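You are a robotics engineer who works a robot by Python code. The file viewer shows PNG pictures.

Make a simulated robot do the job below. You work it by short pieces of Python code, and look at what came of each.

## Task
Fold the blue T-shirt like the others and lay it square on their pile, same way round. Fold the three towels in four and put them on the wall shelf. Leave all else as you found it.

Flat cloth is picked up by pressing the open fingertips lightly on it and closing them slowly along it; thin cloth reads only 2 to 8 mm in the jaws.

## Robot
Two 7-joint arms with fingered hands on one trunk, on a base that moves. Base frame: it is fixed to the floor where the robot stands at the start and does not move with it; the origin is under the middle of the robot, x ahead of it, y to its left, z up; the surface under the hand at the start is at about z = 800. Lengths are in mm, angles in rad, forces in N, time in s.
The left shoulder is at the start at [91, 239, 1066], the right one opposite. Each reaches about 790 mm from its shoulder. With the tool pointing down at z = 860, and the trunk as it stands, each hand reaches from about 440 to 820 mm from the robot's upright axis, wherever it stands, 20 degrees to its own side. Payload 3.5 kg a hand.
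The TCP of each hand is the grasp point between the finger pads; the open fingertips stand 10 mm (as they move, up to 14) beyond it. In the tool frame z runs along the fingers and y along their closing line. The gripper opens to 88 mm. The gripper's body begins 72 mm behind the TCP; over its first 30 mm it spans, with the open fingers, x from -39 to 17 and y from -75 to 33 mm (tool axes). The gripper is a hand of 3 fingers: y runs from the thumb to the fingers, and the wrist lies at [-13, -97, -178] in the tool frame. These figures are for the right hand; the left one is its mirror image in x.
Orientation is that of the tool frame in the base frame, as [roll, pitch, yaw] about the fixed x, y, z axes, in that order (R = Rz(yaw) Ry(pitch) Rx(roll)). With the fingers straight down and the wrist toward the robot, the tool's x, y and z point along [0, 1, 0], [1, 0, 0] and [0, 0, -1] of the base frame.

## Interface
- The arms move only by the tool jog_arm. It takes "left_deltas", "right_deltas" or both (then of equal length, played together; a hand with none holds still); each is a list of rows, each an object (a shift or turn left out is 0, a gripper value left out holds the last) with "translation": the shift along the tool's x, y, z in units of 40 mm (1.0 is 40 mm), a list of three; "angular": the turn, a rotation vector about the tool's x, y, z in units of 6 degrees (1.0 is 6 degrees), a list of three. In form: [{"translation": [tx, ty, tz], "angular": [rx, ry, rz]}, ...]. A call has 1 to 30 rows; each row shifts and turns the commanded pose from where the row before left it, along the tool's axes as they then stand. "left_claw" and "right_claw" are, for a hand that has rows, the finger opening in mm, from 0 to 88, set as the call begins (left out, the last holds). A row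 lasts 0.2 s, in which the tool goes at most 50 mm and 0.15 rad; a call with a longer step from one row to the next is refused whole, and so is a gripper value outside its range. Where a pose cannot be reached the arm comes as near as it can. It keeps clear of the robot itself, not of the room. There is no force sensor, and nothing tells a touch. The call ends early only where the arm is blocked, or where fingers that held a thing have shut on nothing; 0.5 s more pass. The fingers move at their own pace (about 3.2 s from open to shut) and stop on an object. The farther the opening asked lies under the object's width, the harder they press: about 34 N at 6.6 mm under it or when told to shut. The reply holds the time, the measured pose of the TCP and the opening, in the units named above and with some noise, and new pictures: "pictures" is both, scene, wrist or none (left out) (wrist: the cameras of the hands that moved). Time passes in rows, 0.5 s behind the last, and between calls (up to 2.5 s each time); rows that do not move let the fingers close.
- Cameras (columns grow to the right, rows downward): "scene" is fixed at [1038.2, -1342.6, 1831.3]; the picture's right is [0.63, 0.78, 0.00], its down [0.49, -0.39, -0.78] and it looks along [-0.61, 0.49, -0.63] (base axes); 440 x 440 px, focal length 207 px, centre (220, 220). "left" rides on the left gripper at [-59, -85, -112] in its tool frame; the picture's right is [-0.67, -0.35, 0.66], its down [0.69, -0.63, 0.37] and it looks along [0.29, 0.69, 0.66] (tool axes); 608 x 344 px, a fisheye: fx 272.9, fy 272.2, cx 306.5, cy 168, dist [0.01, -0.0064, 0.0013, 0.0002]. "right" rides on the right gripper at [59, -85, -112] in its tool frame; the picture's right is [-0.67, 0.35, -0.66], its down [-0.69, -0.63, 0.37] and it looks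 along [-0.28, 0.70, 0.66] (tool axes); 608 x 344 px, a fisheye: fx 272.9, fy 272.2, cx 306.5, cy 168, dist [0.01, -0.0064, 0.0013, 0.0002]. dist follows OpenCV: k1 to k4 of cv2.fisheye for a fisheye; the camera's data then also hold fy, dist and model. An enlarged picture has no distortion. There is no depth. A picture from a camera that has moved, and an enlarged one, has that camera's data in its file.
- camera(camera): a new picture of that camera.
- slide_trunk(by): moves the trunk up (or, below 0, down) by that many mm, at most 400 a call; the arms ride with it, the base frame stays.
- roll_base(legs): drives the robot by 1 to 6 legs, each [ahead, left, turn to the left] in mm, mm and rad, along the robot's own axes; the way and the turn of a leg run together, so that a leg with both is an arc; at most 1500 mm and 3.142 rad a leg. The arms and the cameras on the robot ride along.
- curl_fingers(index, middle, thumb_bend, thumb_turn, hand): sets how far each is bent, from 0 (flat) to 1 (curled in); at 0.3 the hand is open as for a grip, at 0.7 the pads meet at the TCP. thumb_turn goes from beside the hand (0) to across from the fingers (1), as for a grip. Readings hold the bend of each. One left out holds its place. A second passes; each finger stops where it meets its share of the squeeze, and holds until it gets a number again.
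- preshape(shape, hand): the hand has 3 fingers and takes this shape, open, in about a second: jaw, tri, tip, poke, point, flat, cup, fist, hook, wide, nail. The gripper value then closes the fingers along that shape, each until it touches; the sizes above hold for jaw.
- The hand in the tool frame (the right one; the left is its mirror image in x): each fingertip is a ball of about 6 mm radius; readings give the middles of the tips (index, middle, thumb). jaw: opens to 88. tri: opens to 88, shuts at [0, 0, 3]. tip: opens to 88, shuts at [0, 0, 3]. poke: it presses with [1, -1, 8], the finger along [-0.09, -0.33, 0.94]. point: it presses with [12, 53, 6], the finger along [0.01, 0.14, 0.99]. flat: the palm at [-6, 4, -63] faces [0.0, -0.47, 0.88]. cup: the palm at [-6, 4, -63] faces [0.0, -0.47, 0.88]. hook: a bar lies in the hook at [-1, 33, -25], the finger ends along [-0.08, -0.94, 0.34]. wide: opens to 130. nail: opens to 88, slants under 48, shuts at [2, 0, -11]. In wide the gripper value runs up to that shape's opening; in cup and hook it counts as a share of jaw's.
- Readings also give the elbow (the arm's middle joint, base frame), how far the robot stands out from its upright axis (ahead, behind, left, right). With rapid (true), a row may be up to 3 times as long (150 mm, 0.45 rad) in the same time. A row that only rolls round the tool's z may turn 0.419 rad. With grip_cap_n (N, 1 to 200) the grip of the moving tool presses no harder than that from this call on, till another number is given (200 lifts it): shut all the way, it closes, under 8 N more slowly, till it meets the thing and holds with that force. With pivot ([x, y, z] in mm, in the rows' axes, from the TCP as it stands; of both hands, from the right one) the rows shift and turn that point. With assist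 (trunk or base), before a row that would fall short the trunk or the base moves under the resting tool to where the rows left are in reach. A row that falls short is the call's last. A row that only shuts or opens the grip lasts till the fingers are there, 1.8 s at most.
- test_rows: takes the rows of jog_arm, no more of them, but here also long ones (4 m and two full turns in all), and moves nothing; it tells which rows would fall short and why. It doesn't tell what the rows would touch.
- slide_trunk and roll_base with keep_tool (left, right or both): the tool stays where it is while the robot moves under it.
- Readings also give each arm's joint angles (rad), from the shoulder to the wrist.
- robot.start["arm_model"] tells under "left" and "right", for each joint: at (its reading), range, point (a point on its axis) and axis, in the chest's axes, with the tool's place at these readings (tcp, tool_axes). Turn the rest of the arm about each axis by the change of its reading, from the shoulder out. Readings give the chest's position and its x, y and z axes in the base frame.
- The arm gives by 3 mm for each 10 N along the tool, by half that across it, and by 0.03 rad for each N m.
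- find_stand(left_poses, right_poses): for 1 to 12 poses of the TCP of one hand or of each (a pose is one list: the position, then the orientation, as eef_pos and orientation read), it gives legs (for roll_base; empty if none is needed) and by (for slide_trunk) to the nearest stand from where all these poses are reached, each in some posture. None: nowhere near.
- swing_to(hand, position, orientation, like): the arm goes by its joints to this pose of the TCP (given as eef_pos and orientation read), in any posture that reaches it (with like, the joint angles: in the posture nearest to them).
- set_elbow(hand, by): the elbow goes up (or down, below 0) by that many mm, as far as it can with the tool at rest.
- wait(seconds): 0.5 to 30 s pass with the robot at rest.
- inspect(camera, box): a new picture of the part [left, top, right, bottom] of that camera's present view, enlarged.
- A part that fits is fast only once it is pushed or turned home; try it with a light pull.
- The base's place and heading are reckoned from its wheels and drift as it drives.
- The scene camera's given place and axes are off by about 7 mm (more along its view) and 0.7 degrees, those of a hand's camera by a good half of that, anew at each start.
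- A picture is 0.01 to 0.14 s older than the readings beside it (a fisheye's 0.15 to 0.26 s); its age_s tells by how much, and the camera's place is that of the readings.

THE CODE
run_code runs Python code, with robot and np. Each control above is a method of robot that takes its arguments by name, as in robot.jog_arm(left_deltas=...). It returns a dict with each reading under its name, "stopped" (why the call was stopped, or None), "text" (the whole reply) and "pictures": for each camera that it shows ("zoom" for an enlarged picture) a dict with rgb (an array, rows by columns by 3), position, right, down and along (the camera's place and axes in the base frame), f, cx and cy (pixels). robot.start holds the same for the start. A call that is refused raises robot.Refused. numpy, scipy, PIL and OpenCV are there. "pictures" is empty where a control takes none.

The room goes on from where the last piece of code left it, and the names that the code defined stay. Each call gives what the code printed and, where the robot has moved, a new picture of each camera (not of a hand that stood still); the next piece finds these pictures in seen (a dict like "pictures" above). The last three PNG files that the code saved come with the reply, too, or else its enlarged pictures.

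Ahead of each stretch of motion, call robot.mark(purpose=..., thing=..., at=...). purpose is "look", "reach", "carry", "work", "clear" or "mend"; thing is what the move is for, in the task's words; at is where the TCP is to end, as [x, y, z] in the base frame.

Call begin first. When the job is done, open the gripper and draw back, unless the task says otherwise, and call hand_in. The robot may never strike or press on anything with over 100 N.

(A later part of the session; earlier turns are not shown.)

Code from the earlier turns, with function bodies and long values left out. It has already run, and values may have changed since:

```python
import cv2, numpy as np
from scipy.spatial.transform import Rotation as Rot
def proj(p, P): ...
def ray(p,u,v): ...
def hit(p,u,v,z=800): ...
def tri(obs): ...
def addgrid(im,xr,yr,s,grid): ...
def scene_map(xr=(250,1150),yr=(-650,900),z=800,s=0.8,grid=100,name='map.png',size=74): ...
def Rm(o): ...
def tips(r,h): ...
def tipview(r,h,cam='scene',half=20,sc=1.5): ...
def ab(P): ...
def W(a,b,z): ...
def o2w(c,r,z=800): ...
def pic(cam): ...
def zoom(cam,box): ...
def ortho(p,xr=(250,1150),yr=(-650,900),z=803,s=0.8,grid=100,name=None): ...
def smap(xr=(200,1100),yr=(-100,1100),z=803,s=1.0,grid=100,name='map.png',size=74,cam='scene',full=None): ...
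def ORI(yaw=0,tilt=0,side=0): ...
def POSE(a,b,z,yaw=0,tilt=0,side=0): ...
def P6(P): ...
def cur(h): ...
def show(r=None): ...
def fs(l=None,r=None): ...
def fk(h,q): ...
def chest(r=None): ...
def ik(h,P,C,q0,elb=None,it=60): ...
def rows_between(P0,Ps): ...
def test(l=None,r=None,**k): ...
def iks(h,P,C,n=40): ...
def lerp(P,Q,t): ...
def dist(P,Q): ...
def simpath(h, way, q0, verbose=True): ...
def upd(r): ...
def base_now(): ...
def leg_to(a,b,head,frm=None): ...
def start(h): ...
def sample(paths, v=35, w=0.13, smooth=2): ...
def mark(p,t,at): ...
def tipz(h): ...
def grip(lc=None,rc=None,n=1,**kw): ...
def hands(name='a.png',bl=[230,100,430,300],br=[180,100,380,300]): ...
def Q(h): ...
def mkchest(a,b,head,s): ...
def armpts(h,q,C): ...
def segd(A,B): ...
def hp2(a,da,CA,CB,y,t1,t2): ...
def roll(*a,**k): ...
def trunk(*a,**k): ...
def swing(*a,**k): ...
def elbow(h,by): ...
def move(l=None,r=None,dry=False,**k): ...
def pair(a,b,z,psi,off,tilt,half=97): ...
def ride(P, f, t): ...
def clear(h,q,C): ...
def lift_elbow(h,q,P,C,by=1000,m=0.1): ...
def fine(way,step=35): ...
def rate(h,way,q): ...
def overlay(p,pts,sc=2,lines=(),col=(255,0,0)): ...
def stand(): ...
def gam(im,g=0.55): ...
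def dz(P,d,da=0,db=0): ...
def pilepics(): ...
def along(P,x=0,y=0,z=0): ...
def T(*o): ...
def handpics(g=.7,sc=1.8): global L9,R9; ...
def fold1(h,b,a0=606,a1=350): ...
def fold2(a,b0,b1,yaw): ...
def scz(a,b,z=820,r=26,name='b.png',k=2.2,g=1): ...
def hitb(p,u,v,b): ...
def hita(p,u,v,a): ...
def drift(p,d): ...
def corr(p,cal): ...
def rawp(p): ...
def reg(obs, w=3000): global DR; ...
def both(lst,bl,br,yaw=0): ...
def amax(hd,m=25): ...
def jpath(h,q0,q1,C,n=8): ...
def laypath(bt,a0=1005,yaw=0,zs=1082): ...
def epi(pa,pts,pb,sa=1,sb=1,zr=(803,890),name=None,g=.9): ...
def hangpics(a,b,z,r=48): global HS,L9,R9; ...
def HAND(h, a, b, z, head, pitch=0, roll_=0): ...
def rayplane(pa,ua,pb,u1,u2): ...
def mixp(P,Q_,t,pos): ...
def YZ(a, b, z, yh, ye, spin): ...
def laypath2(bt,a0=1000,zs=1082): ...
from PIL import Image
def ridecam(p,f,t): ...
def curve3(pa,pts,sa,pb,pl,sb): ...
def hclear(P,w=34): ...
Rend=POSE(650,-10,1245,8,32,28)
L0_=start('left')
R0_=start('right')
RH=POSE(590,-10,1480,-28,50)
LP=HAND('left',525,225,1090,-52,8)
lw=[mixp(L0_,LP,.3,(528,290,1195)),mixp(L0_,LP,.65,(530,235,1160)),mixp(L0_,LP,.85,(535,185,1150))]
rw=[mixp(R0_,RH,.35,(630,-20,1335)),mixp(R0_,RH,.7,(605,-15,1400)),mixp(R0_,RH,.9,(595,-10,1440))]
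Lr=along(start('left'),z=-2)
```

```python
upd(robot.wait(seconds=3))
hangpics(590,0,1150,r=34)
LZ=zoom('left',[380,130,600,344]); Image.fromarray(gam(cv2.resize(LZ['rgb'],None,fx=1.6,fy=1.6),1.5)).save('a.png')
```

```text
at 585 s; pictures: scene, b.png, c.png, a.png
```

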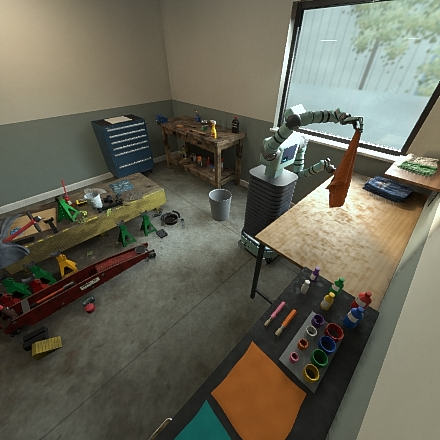

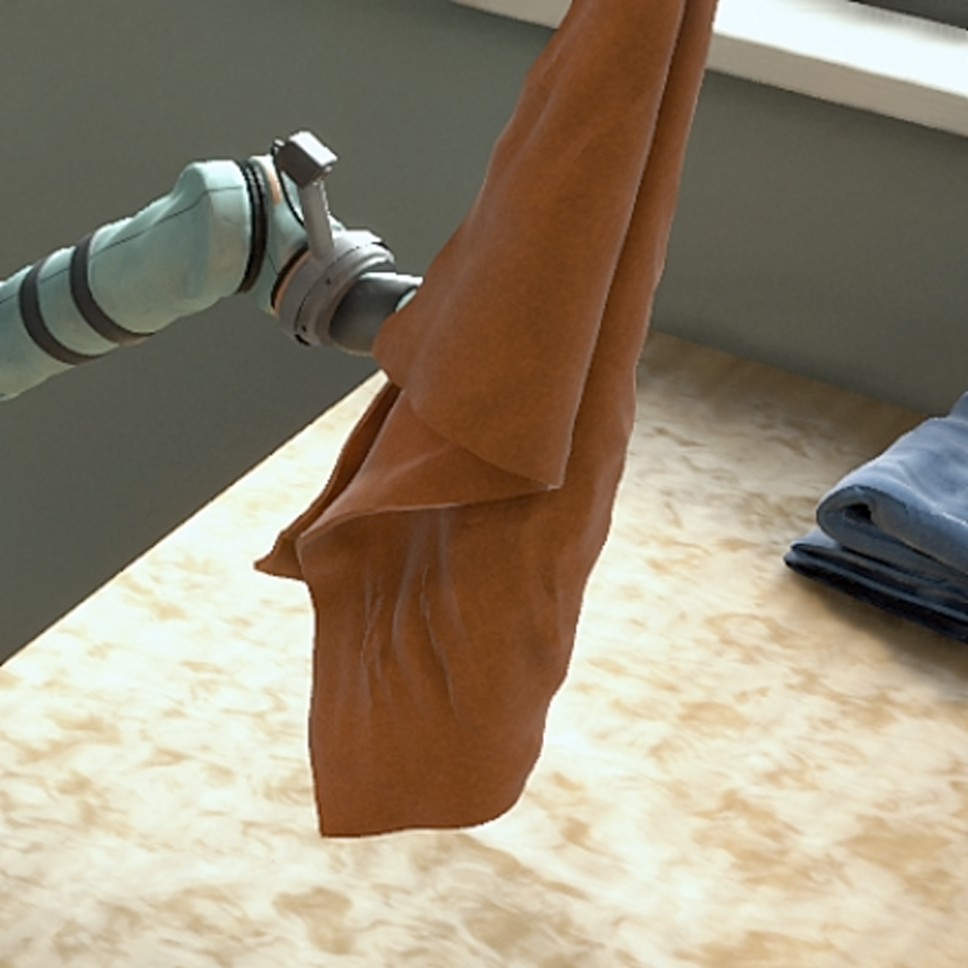

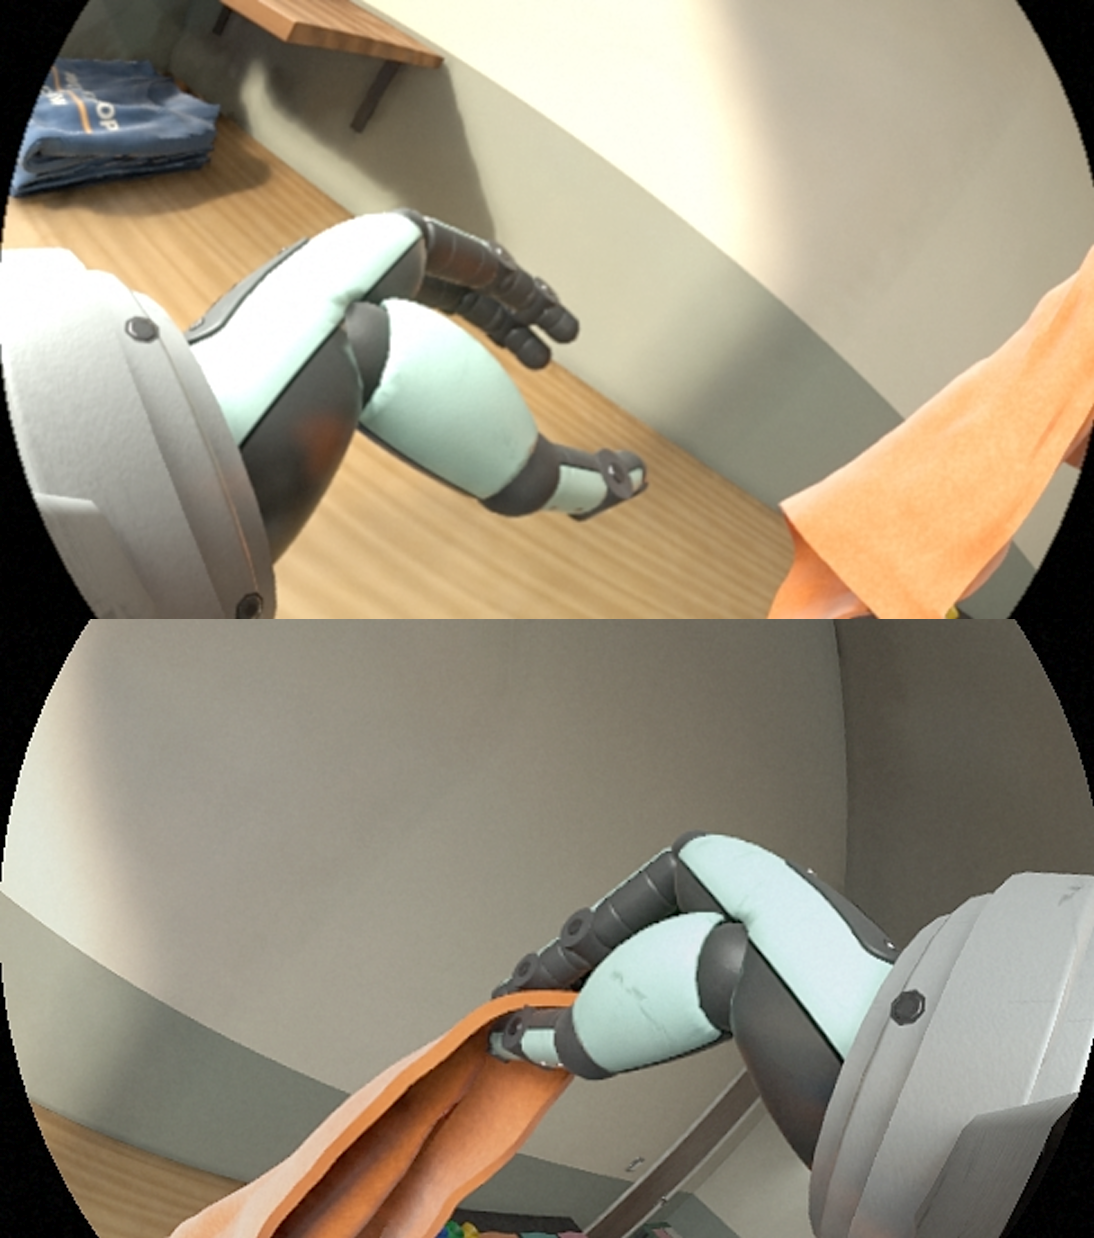

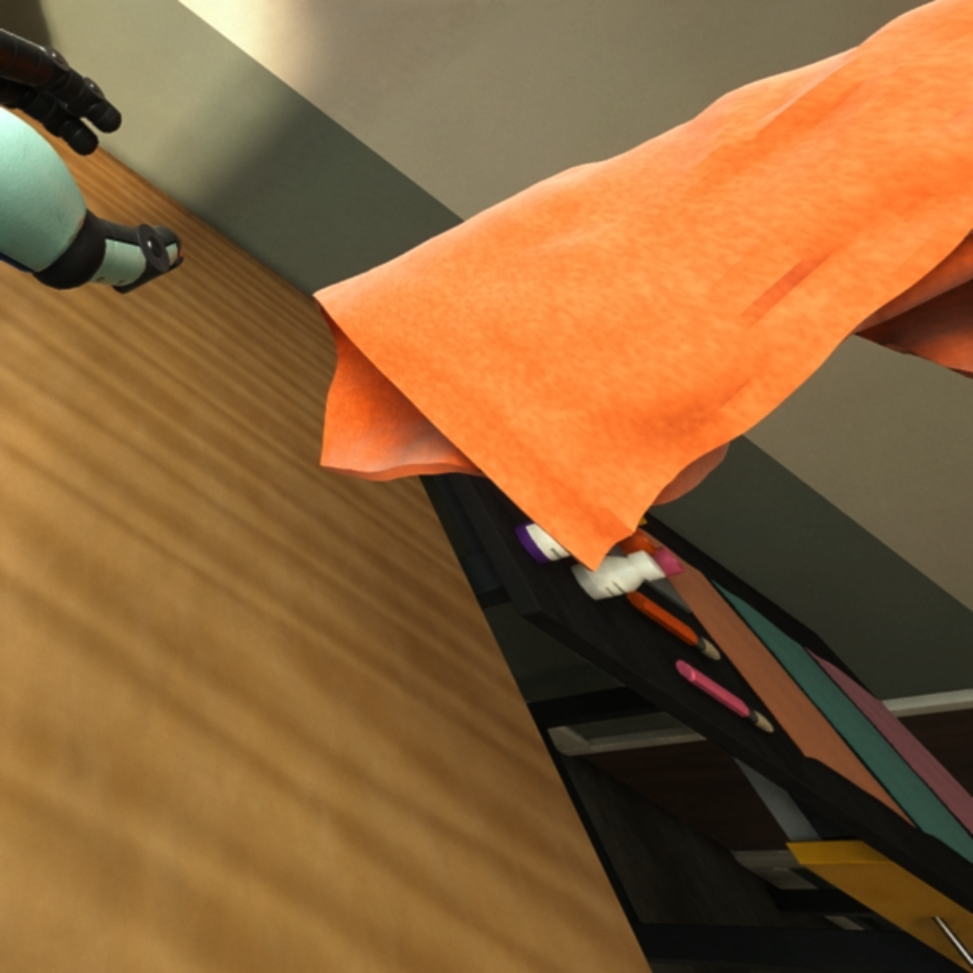

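```python
HS=scz(560,0,1110,r=18,name='b.png',g=.7); LZ=zoom('left',[400,190,600,344]); Image.fromarray(gam(cv2.resize(LZ['rgb'],None,fx=1.6,fy=1.6),1.5)).save('a.png')
print(LZ['rgb'].shape, ab(LZ['position']))
```

```text
(608, 608, 3) [ 395.33303286  253.98670459 1162.15472797]
at 585 s; pictures: b.png, a.png
```

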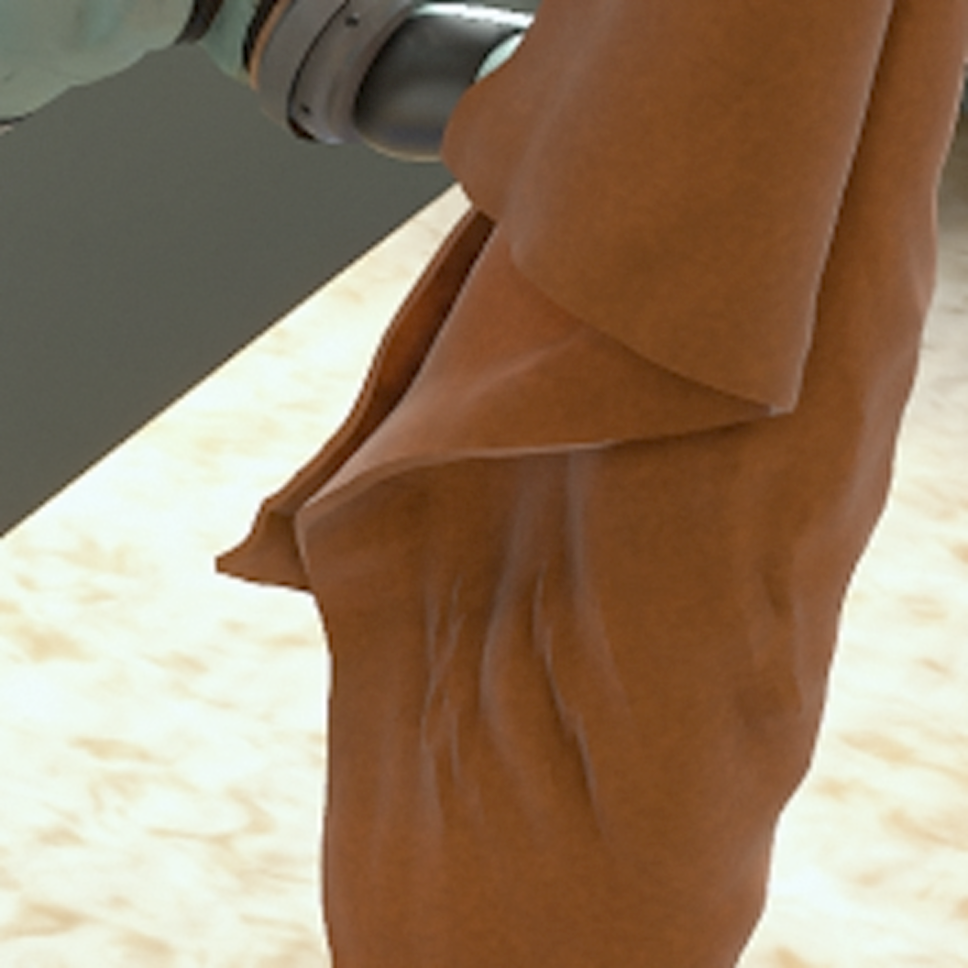

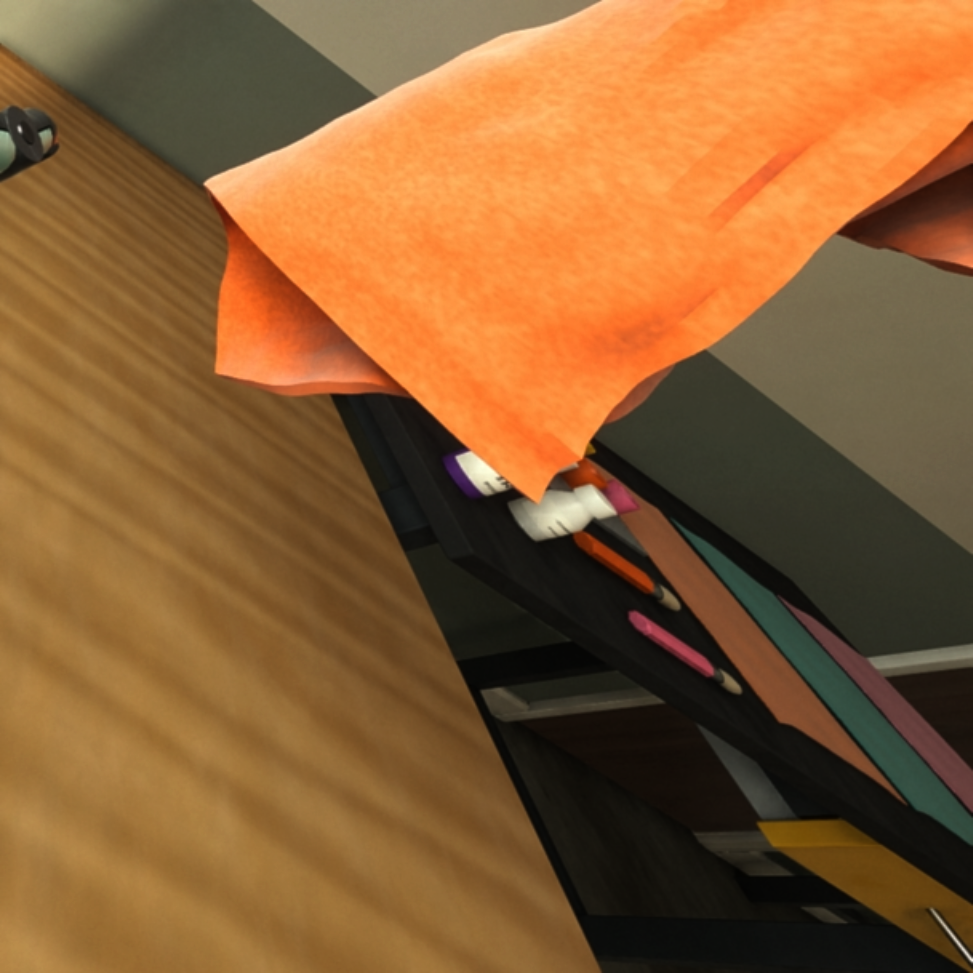

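```python
print('A',T((HS,217/2.2,565/2.2),(LZ,540/1.6,502/1.6)))
print('long edge'); le=curve3(HS,[(245,540),(268,500),(310,460),(360,400),(400,315),(470,212)],2.2,LZ,[(540,502),(555,472),(583,457),(605,420),(650,375),(705,350),(780,290),(840,232),(970,125)],1.6)
print('bottom'); be=curve3(HS,[(260,582),(305,588)],2.2,LZ,[(540,502),(410,395),(300,280),(205,185)],1.6)
print('pleat',T((HS,297/2.2,517/2.2),(LZ,625/1.6,415/1.6)),T((HS,297/2.2,517/2.2),(LZ,660/1.6,385/1.6)))
A_=tri([(HS,217/2.2,565/2.2),(LZ,540/1.6,502/1.6)])[0]
for z_ in (1070,1080,1090): print(z_,ab(hit(LZ,205/1.6,185/1.6,z_)).round(), round(np.linalg.norm(hit(LZ,205/1.6,185/1.6,z_)-A_)))
print(np.linalg.norm(A_-cur('right')[0]))
```

```text
A ([513.0, -19.0, 1081.0], 5.1)
long edge
(245, 540) [ 512.   -9. 1084.] 2.3 [540. 502.]
(268, 500) [ 508.    5. 1089.] 0.2 [540. 502.]
(310, 460) [ 514.    4. 1104.] 0.0 [574. 462.]
(360, 400) [ 519.    7. 1122.] 0.0 [612. 412.]
(400, 315) [ 517.   20. 1141.] 0.0 [659. 371.]
(470, 212) [ 525.   17. 1174.] 0.1 [774. 295.]
bottom
(260, 582) [ 520.  -22. 1081.] 0.1 [540. 502.]
(305, 588) [ 528.  -10. 1077.] 0.2 [486. 457.]
pleat ([535.0, -42.0, 1115.0], 6.8) ([544.0, -60.0, 1127.0], 10.9)
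1070 [ 584.   90. 1070.] 131
1080 [ 563.  108. 1080.] 137
1090 [ 543.  126. 1090.] 148
406.10055897300396
at 585 s; pictures: none, as the robot has not moved
```

```python
def facing(P,c=(0,0,1)):
    R_=ab(P[1].T).T; cc=R_@np.array(c,float); n=R_[:,1]
    ax=np.cross(cc,[0,0,-1]); s=np.linalg.norm(ax); rot=Rot.from_rotvec(ax/s*np.arctan2(s,-cc[2]))
    m=rot.apply(n); return round(np.degrees(np.arctan2(m[1],m[0])))
print(facing(start('right')))
def PR(a,b,z,yaw,tilt,roll_): 
    P=POSE(a,b,z,yaw,tilt); return (P[0],P[1]@Rot.from_euler('z',np.radians(roll_)).as_matrix())
for yaw,tilt,rl in [(-45,52,45),(-38,50,55),(-28,50,65),(-50,50,40),(-55,55,35)]:
    P=PR(575,-60,1465,yaw,tilt,rl)
    r_=rate('right',[(start('right'),chest()),(P,chest())],Q('right'))
    print(yaw,tilt,rl,facing(P),r_[:3],r_[3].round(2),(-ab(P[1].T)[:,2]).round(2))
for hd in (-20,-30,-40):
    P=HAND('left',565,-5,1095,hd,3)
    r_=rate('left',[(start('left'),chest()),(along(P,z=-70),chest()),(P,chest())],Q('left'))
    print(hd,r_[:3],r_[3].round(2))
```

```text
-28
-45 52 45 -90 (np.float64(5.9), 0.03, (434, 'table')) [ 2.69  0.27 -2.54  0.96  2.51 -2.21  2.97] [-0.56 -0.56  0.62]
-38 50 55 -93 (np.float64(13.9), 0.03, (434, 'table')) [ 2.7   0.3  -2.54  0.92  2.56 -2.16  2.97] [-0.63 -0.44  0.64]
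-28 50 65 -93 (np.float64(18.0), 0.03, (434, 'table')) [ 2.76  0.35 -2.54  1.    2.54 -2.01  2.97] [-0.69 -0.32  0.64]
-50 50 40 -90 (np.float64(0.1), 0.03, (434, 'table')) [ 2.65  0.26 -2.5   0.91  2.55 -2.33  2.97] [-0.49 -0.59  0.64]
-55 55 35 -90 (np.float64(2.5), 0.03, (434, 'table')) [ 2.63  0.23 -2.54  0.9   2.51 -2.37  2.97] [-0.47 -0.67  0.57]
-20 (np.float64(16.4), 0.03, (157, 'table')) [ 0.57 -0.37 -0.65  1.5  -0.84 -1.5   2.97]
-30 (np.float64(0.4), 0.03, (156, 'table')) [ 0.5  -0.37 -0.62  1.55 -0.88 -1.27  2.85]
-40 (np.float64(0.1), 0.03, (158, 'table')) [ 0.41 -0.37 -0.55  1.66 -0.79 -0.99  2.55]
at 585 s; pictures: none, as the robot has not moved
```

```python
sol=iks('right',start('right'),chest())
for s_ in sol[:12]: print([np.round(x,2) for x in s_] if isinstance(s_,tuple) else np.round(s_,2))
print(facing(YZ(595,-19,1480,-115,40,62)))
```

```text
[array([ 1.79,  0.4 , -0.51,  1.47,  1.97,  2.53,  2.88]), array([ 378.36, -128.14, 1316.17])]
[array([ 1.72, -0.23,  0.26,  1.46,  1.5 ,  1.89,  2.72]), array([ 343.16,   19.77, 1245.11])]
[array([ 1.77, -0.35,  0.44,  1.46, -0.65, -1.72,  0.65]), array([ 322.97,   48.92, 1246.84])]
[array([ 1.96,  0.61, -0.86,  1.48,  1.23, -2.51,  2.04]), array([ 357.7 , -168.48, 1371.34])]
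[array([ 2.18,  0.74, -1.24,  1.48,  1.44, -2.3 ,  2.15]), array([ 321.32, -186.  , 1428.34])]
[array([ 1.71, -0.19,  0.21,  1.46, -0.36, -1.94,  0.84]), array([ 348.12,   11.31, 1245.87])]
[array([ 1.74, -0.29,  0.35,  1.46, -0.54, -1.81,  0.72]), array([ 333.34,   34.86, 1245.32])]
[array([ 1.73, -0.26,  0.3 ,  1.46, -0.47, -1.86,  0.76]), array([ 339.28,   25.96, 1245.11])]
[array([ 1.75, -0.31,  0.37,  1.46,  1.47,  1.79,  2.73]), array([ 331.1 ,   38.04, 1245.53])]
[array([ 1.74,  0.27, -0.34,  1.46,  1.81,  2.44,  2.78]), array([ 381.09,  -97.98, 1290.08])]
[array([ 2.55,  0.76, -1.81,  1.48, -2.75,  1.89, -2.18]), array([ 256.33, -170.4 , 1496.28])]
[array([ 1.77,  0.36, -0.45,  1.46,  1.91,  2.51,  2.84]), array([ 379.95, -118.94, 1307.32])]
-90
at 585 s; pictures: none, as the robot has not moved
```

```python
qd=ik('right',start('right'),chest(),[1.72,.1,-.1,1.46,.1,-2.3,1.3])
print(qd[0].round(2),qd[3].round())
c=[]
for b_ in (-20,10):
  for yaw,tilt,rl in [(-45,52,45),(-38,55,55),(-28,55,65),(-45,65,50),(-30,65,70),(-15,60,80)]:
    P=PR(575,b_,1465,yaw,tilt,rl)
    r_=rate('right',[(start('right'),chest()),(P,chest())],qd[0])
    print(b_,yaw,tilt,rl,facing(P),r_[:2],r_[3].round(2),(-ab(P[1].T)[:,2]).round(2))
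move(r=[PR(575,-20,1465,-38,55,55)],dry=True)
```

```text
[ 1.7   0.08 -0.12  1.46  0.17 -2.27  1.23] [ 375.  -55. 1265.]
-20 -45 52 45 -90 (np.float64(0.0), 0.24) [ 1.93 -0.16  0.19  0.8  -0.44 -2.58  2.31] [-0.56 -0.56  0.62]
-20 -38 55 55 -93 (np.float64(0.4), 0.23) [ 1.89 -0.17  0.19  0.9  -0.46 -2.55  2.38] [-0.67 -0.47  0.57]
-20 -28 55 65 -93 (np.float64(0.3), 0.21) [ 1.87 -0.2   0.24  1.02 -0.44 -2.52  2.4 ] [-0.74 -0.35  0.57]
-20 -45 65 50 -95 (np.float64(0.0), 0.26) [ 1.8  -0.14  0.01  0.92 -0.54 -2.5   2.37] [-0.69 -0.58  0.42]
-20 -30 65 70 -100 (np.float64(0.4), 0.2) [ 1.8  -0.2   0.16  1.05 -0.53 -2.47  2.53] [-0.85 -0.31  0.42]
-20 -15 60 80 -95 (np.float64(0.4), 0.17) [ 1.82 -0.23  0.28  1.2  -0.42 -2.45  2.45] [-0.85 -0.15  0.5 ]
10 -45 52 45 -90 (np.float64(0.2), 0.21) [ 2.04 -0.19  0.28  0.59 -0.43 -2.61  2.47] [-0.56 -0.56  0.62]
10 -38 55 55 -93 (np.float64(0.1), 0.19) [ 1.99 -0.22  0.27  0.73 -0.46 -2.58  2.51] [-0.67 -0.47  0.57]
10 -28 55 65 -93 (np.float64(0.4), 0.16) [ 1.95 -0.24  0.3   0.88 -0.44 -2.54  2.51] [-0.74 -0.35  0.57]
10 -45 65 50 -95 (np.float64(0.1), 0.2) [ 1.9  -0.2   0.08  0.74 -0.54 -2.54  2.5 ] [-0.69 -0.58  0.42]
10 -30 65 70 -100 (np.float64(0.4), 0.15) [ 1.88 -0.25  0.21  0.91 -0.54 -2.5   2.64] [-0.85 -0.31  0.42]
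10 -15 60 80 -95 (np.float64(0.4), 0.13) [ 1.88 -0.27  0.31  1.09 -0.43 -2.47  2.55] [-0.85 -0.15  0.5 ]
9 rows: every row is in reach
at 585 s; pictures: scene
```

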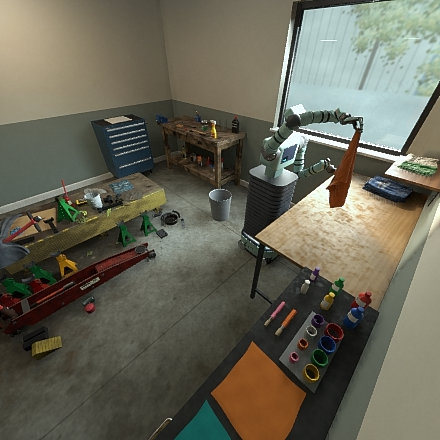

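```python
RH2=PR(575,-15,1468,-40,54,51)
mark('work','orange towel',RH2)
move(r=[RH2],w=.075,hold=4)
show()
hangpics(560,30,1120,r=26)
LZ=zoom('left',[300,130,514,344]); Image.fromarray(gam(cv2.resize(LZ['rgb'],None,fx=1.6,fy=1.6),1.3)).save('a.png')
```

```text
left tcp [ 525.   225.7 1089.4] zdir [ 0.61 -0.78 -0.14] ydir [ 0.79  0.62 -0.  ] w 44.5 elbow [118. 353. 923.] q [0.14, 0.08, -0.11, 2.3, 0.42, -1.04, 1.74]
right tcp [ 573.9  -15.8 1468. ] zdir [ 0.62 -0.52 -0.59] ydir [-0.22 -0.83  0.51] w 0.0 elbow [ 347.    3. 1307.] q [1.9, -0.07, -0.03, 0.9, 0.02, -2.86, 2.61]
base [38. 98.] -0.1 chest [  29.   97. 1222.] bow 4.0 trunk [-298.0, 156.0] t 590.9 stopped None
at 592 s; pictures: scene, right, b.png, c.png, a.png
```

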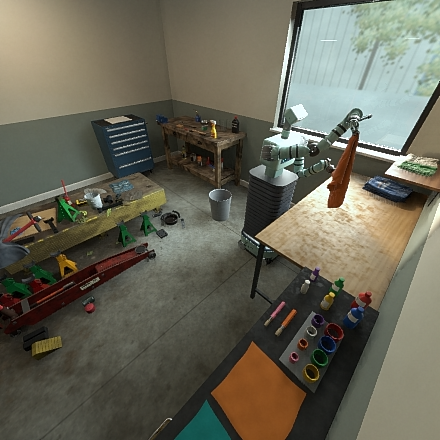

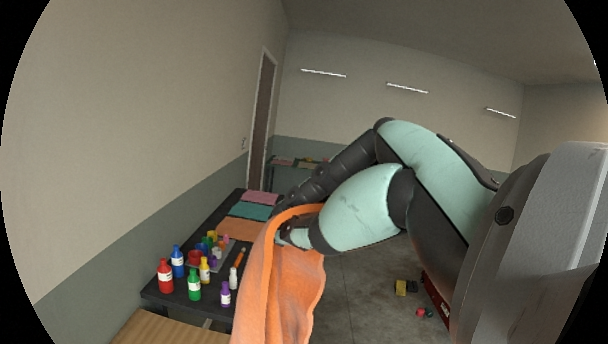

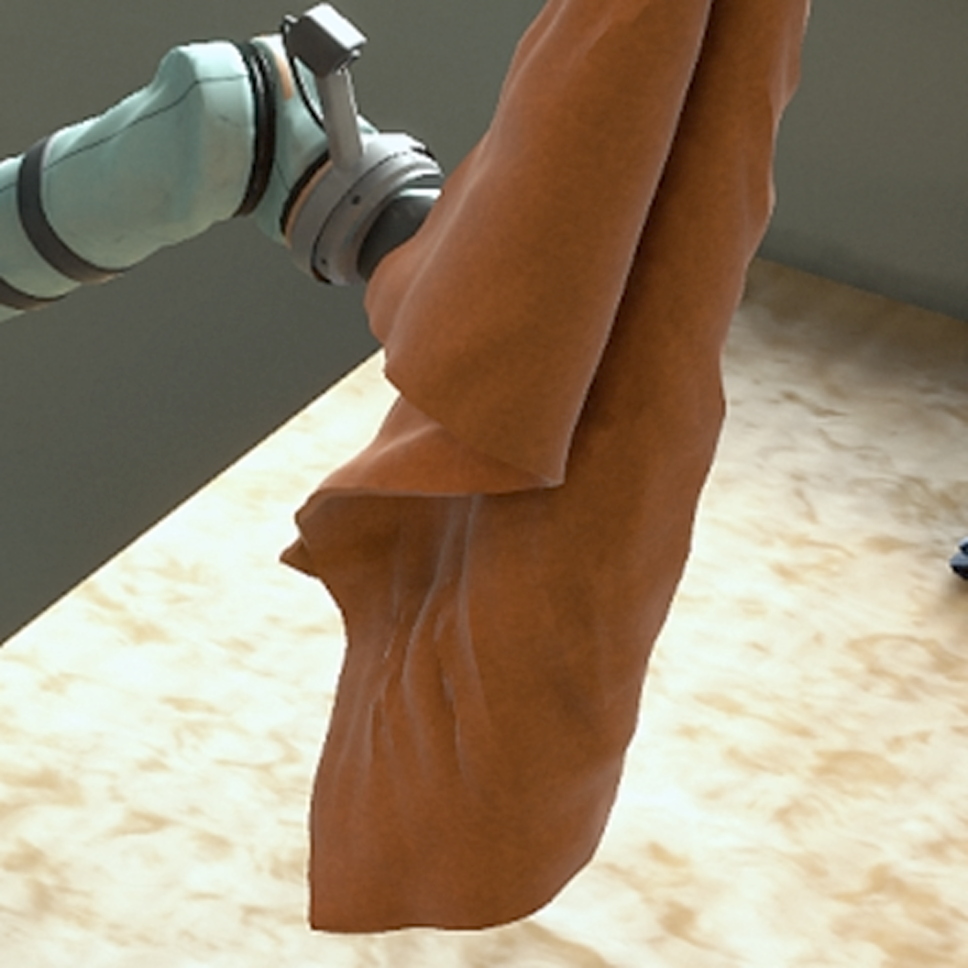

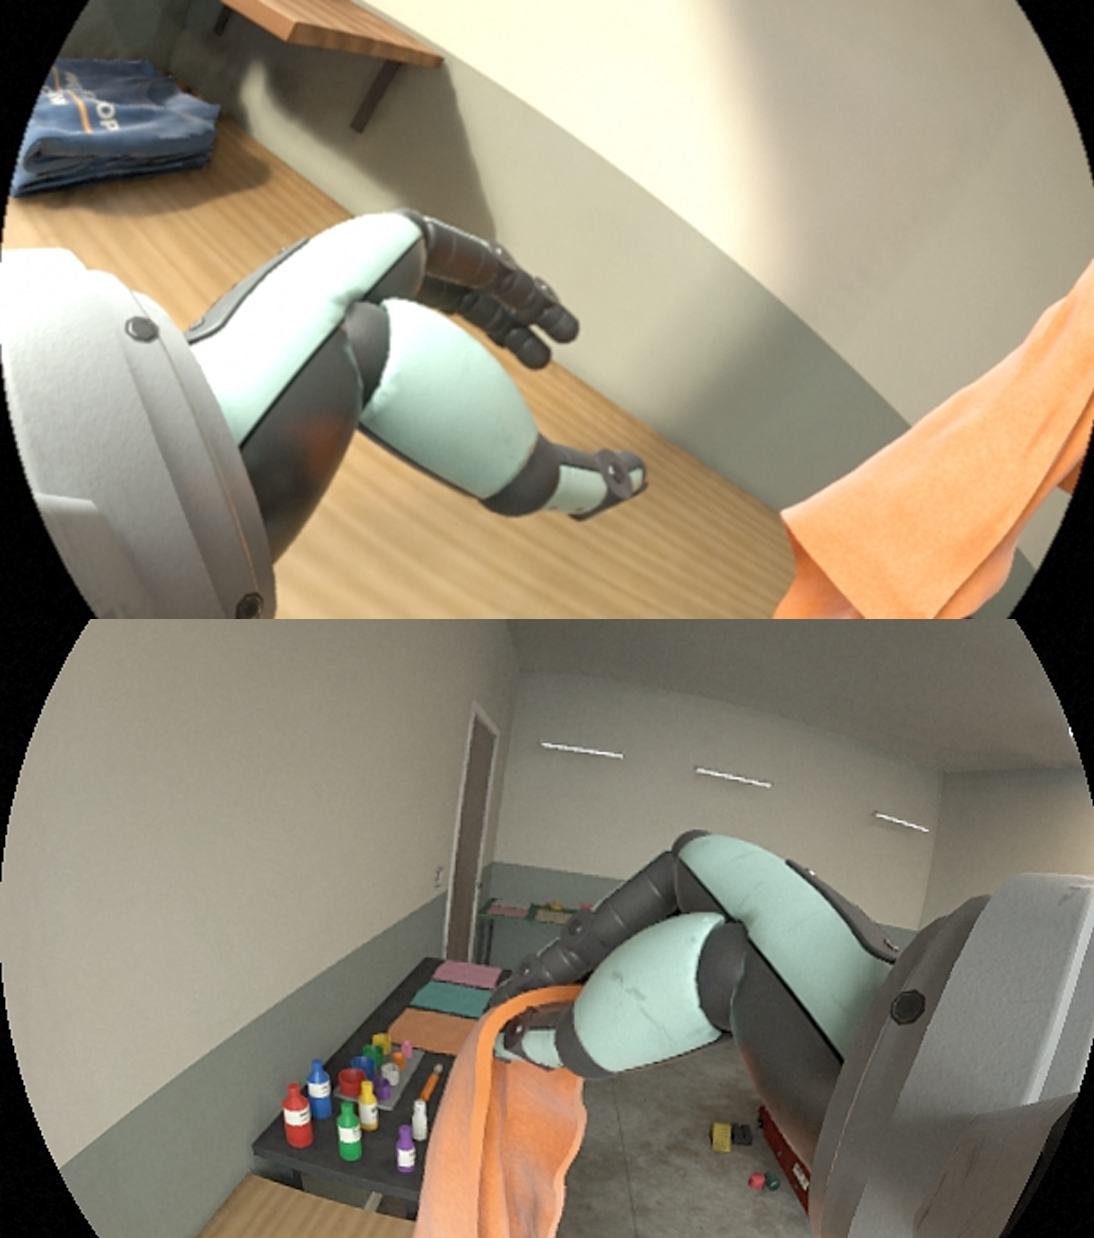

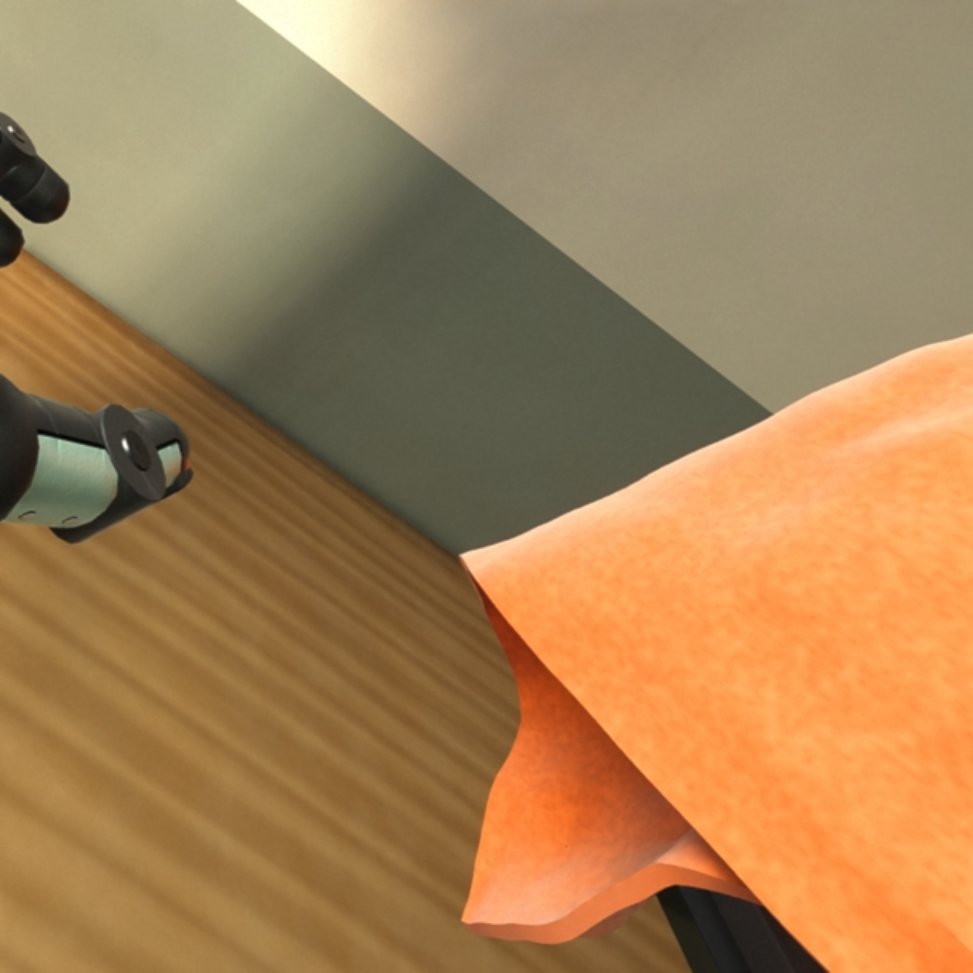

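```python
HS=scz(550,0,1100,r=18,name='b.png',g=.7); LZ=zoom('left',[400,190,600,344]); Image.fromarray(gam(cv2.resize(LZ['rgb'],None,fx=1.6,fy=1.6),1.3)).save('a.png')
for b_,z_ in ((0,1465),(30,1435)):
  for yaw,tilt,rl in [(-80,55,-70),(-90,55,-80),(-100,55,-85),(-90,65,-75),(-100,70,-75),(-90,45,-70),(-110,60,-90)]:
    P=PR(575,b_,z_,yaw,tilt,rl)
    r_=rate('right',[(start('right'),chest()),(P,chest())],Q('right'))
    print(b_,z_,yaw,tilt,rl,r_[:2],r_[3].round(2),(-ab(P[1].T)[:,2]).round(2))
```

```text
0 1465 -80 55 -70 (np.float64(0.3), 0.03) [ 1.98  0.15 -0.39  0.92  0.88 -2.8   1.11] [ 0.77 -0.28  0.57]
0 1465 -90 55 -80 (np.float64(0.6), 0.03) [ 2.12  0.1  -0.4   0.6   0.85 -2.7   1.02] [ 0.81 -0.14  0.57]
0 1465 -100 55 -85 (np.float64(17.3), 0.03) [ 2.37  0.04 -1.04  0.08  1.25 -2.33  0.84] [ 0.82 -0.07  0.57]
0 1465 -90 65 -75 (np.float64(0.2), 0.03) [ 2.05  0.11 -0.53  0.71  0.79 -2.73  1.01] [ 0.88 -0.23  0.42]
0 1465 -100 70 -75 (np.float64(4.8), 0.03) [ 2.24 -0.01 -0.81  0.19  0.75 -2.42  0.88] [ 0.91 -0.24  0.34]
0 1465 -90 45 -70 (np.float64(0.5), 0.03) [ 2.17  0.09 -0.3   0.5   0.75 -2.67  1.2 ] [ 0.66 -0.24  0.71]
0 1465 -110 60 -90 (np.float64(57.2), 0.03) [ 2.37  0.04 -1.15  0.08  1.25 -2.38  0.82] [ 0.87 -0.    0.5 ]
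30 1435 -80 55 -70 (np.float64(0.3), 0.03) [ 1.94  0.06 -0.38  0.92  0.83 -2.83  1.18] [ 0.77 -0.28  0.57]
30 1435 -90 55 -80 (np.float64(0.6), 0.03) [ 2.09  0.02 -0.35  0.59  0.8  -2.73  1.09] [ 0.81 -0.14  0.57]
30 1435 -100 55 -85 (np.float64(16.6), 0.03) [ 2.34 -0.02 -1.03  0.09  1.27 -2.38  0.94] [ 0.82 -0.07  0.57]
30 1435 -90 65 -75 (np.float64(0.2), 0.03) [ 2.03  0.02 -0.51  0.67  0.75 -2.75  1.08] [ 0.88 -0.23  0.42]
30 1435 -100 70 -75 (np.float64(8.7), 0.03) [ 2.23 -0.07 -1.02  0.19  1.02 -2.49  1.02] [ 0.91 -0.24  0.34]
30 1435 -90 45 -70 (np.float64(0.6), 0.03) [ 2.12 -0.   -0.23  0.52  0.69 -2.71  1.29] [ 0.66 -0.24  0.71]
30 1435 -110 60 -90 (np.float64(53.7), 0.03) [ 2.33 -0.01 -1.11  0.1   1.28 -2.43  0.93] [ 0.87 -0.    0.5 ]
at 593 s; pictures: b.png, a.png
```

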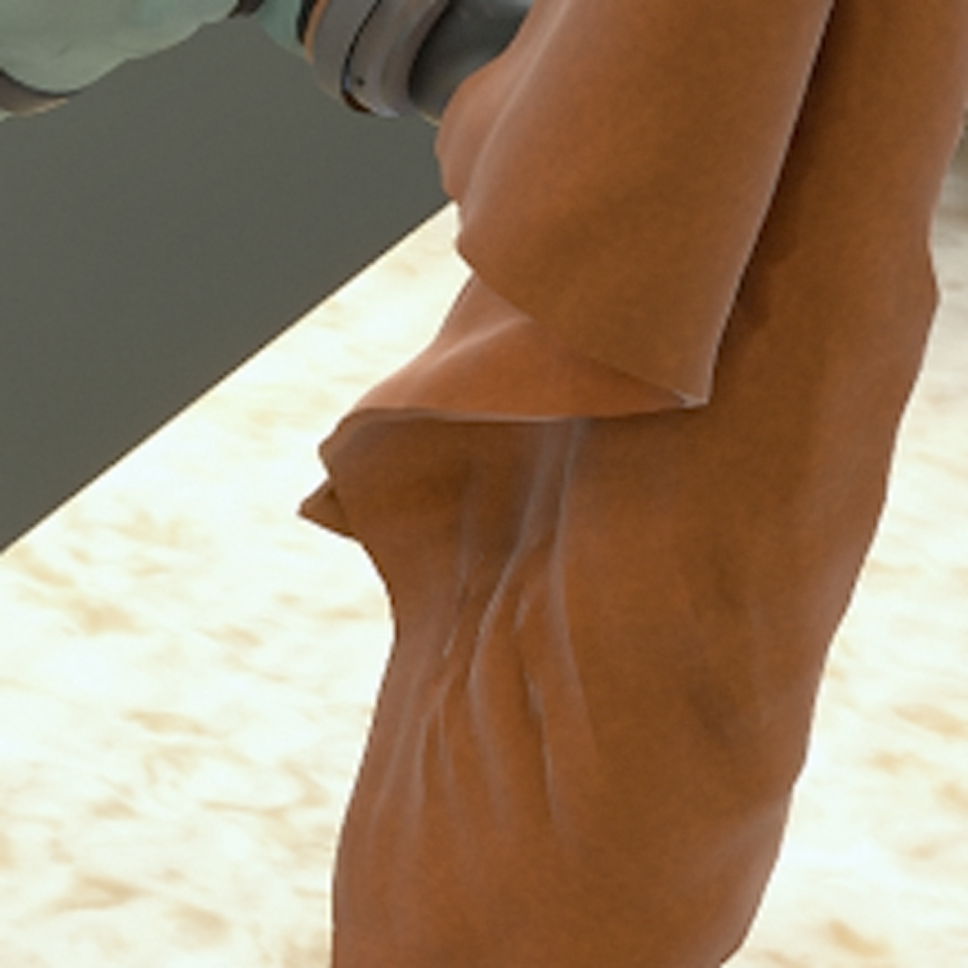

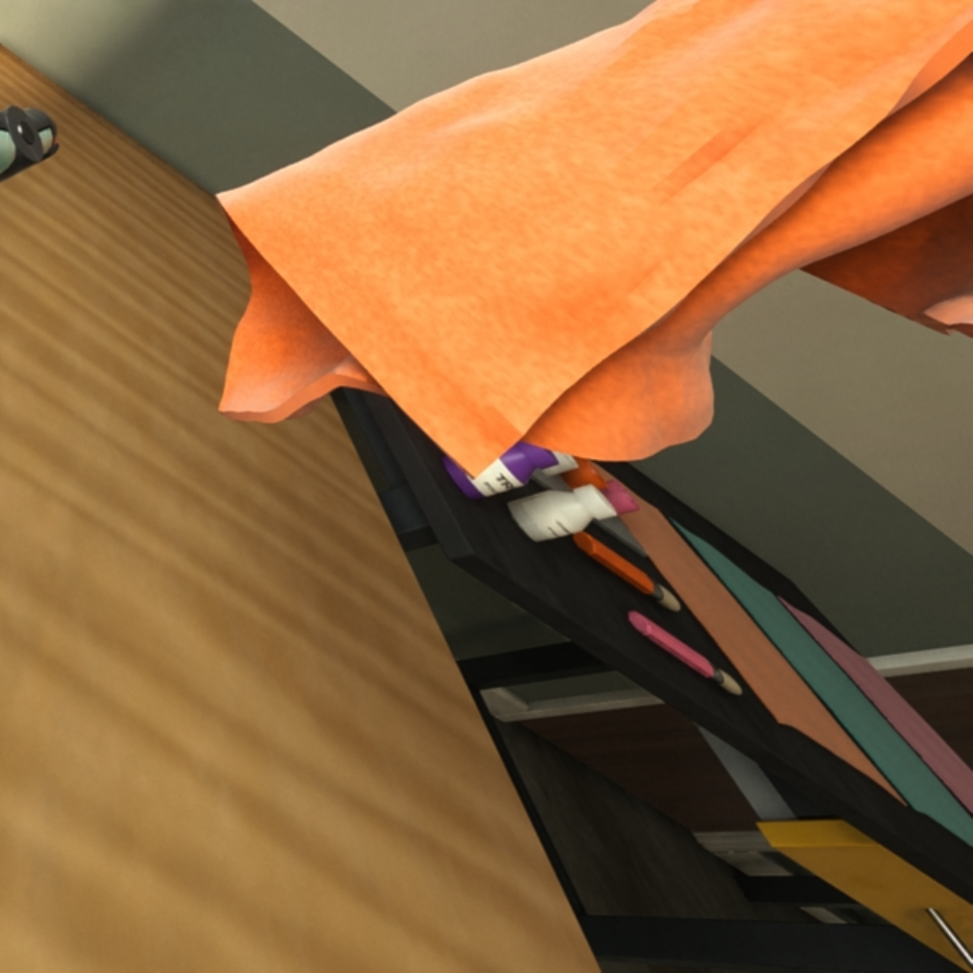

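```python
for a_,b_,z_,yaw,tilt,rl in [(565,0,1455,-80,52,-76),(565,-10,1455,-85,52,-78),(575,10,1450,-75,50,-72)]:
    P=PR(a_,b_,z_,yaw,tilt,rl)
    r_=rate('right',[(start('right'),chest()),(P,chest())],Q('right'))
    print(r_[:2],r_[3].round(2),ab(P[1].T).round(2).tolist(),np.round(dist(start('right'),P),2))
    move(r=[P],dry=True,w=.1)
```

```text
(np.float64(0.4), 0.03) [ 1.93  0.04 -0.12  1.    0.67 -2.83  0.95] [[0.13, 0.63, -0.76], [0.98, 0.02, 0.19], [0.14, -0.78, -0.62]] [22.23  1.85]
19 rows: every row is in reach
(np.float64(0.3), 0.03) [ 1.96  0.03 -0.08  0.92  0.59 -2.83  0.94] [[0.15, 0.62, -0.77], [0.99, -0.04, 0.16], [0.07, -0.79, -0.62]] [17.15  1.84]
19 rows: every row is in reach
(np.float64(0.4), 0.03) [ 1.93  0.11 -0.27  1.02  0.89 -2.83  1.09] [[0.14, 0.67, -0.73], [0.97, 0.05, 0.24], [0.2, -0.74, -0.64]] [30.81  1.81]
19 rows: every row is in reach
at 593 s; pictures: scene
```

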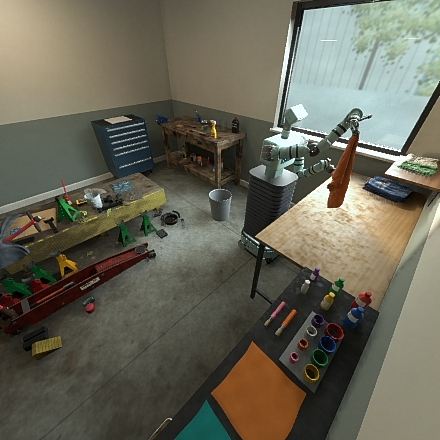

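```python
RH3=PR(570,0,1455,-82,52,-77)
mark('work','orange towel',RH3)
move(r=[RH3],w=.115,hold=4)
show()
hangpics(560,30,1110,r=26)
LZ=zoom('left',[340,130,554,344]); Image.fromarray(gam(cv2.resize(LZ['rgb'],None,fx=1.6,fy=1.6),1.3)).save('a.png')
```

```text
left tcp [ 524.9  225.6 1089.4] zdir [ 0.61 -0.78 -0.14] ydir [ 0.79  0.62 -0.  ] w 44.5 elbow [118. 353. 923.] q [0.14, 0.08, -0.11, 2.3, 0.42, -1.04, 1.74]
right tcp [ 5.6880e+02 -1.0000e+00  1.4552e+03] zdir [ 0.11 -0.78 -0.61] ydir [ 0.98 -0.    0.18] w 0.0 elbow [ 350.  -19. 1334.] q [1.96, 0.04, -0.12, 0.95, 0.67, -2.84, 0.96]
base [38. 98.] -0.1 chest [  29.   97. 1222.] bow 4.0 trunk [-298.0, 156.0] t 596.8 stopped None
at 598 s; pictures: scene, right, b.png, c.png, a.png
```

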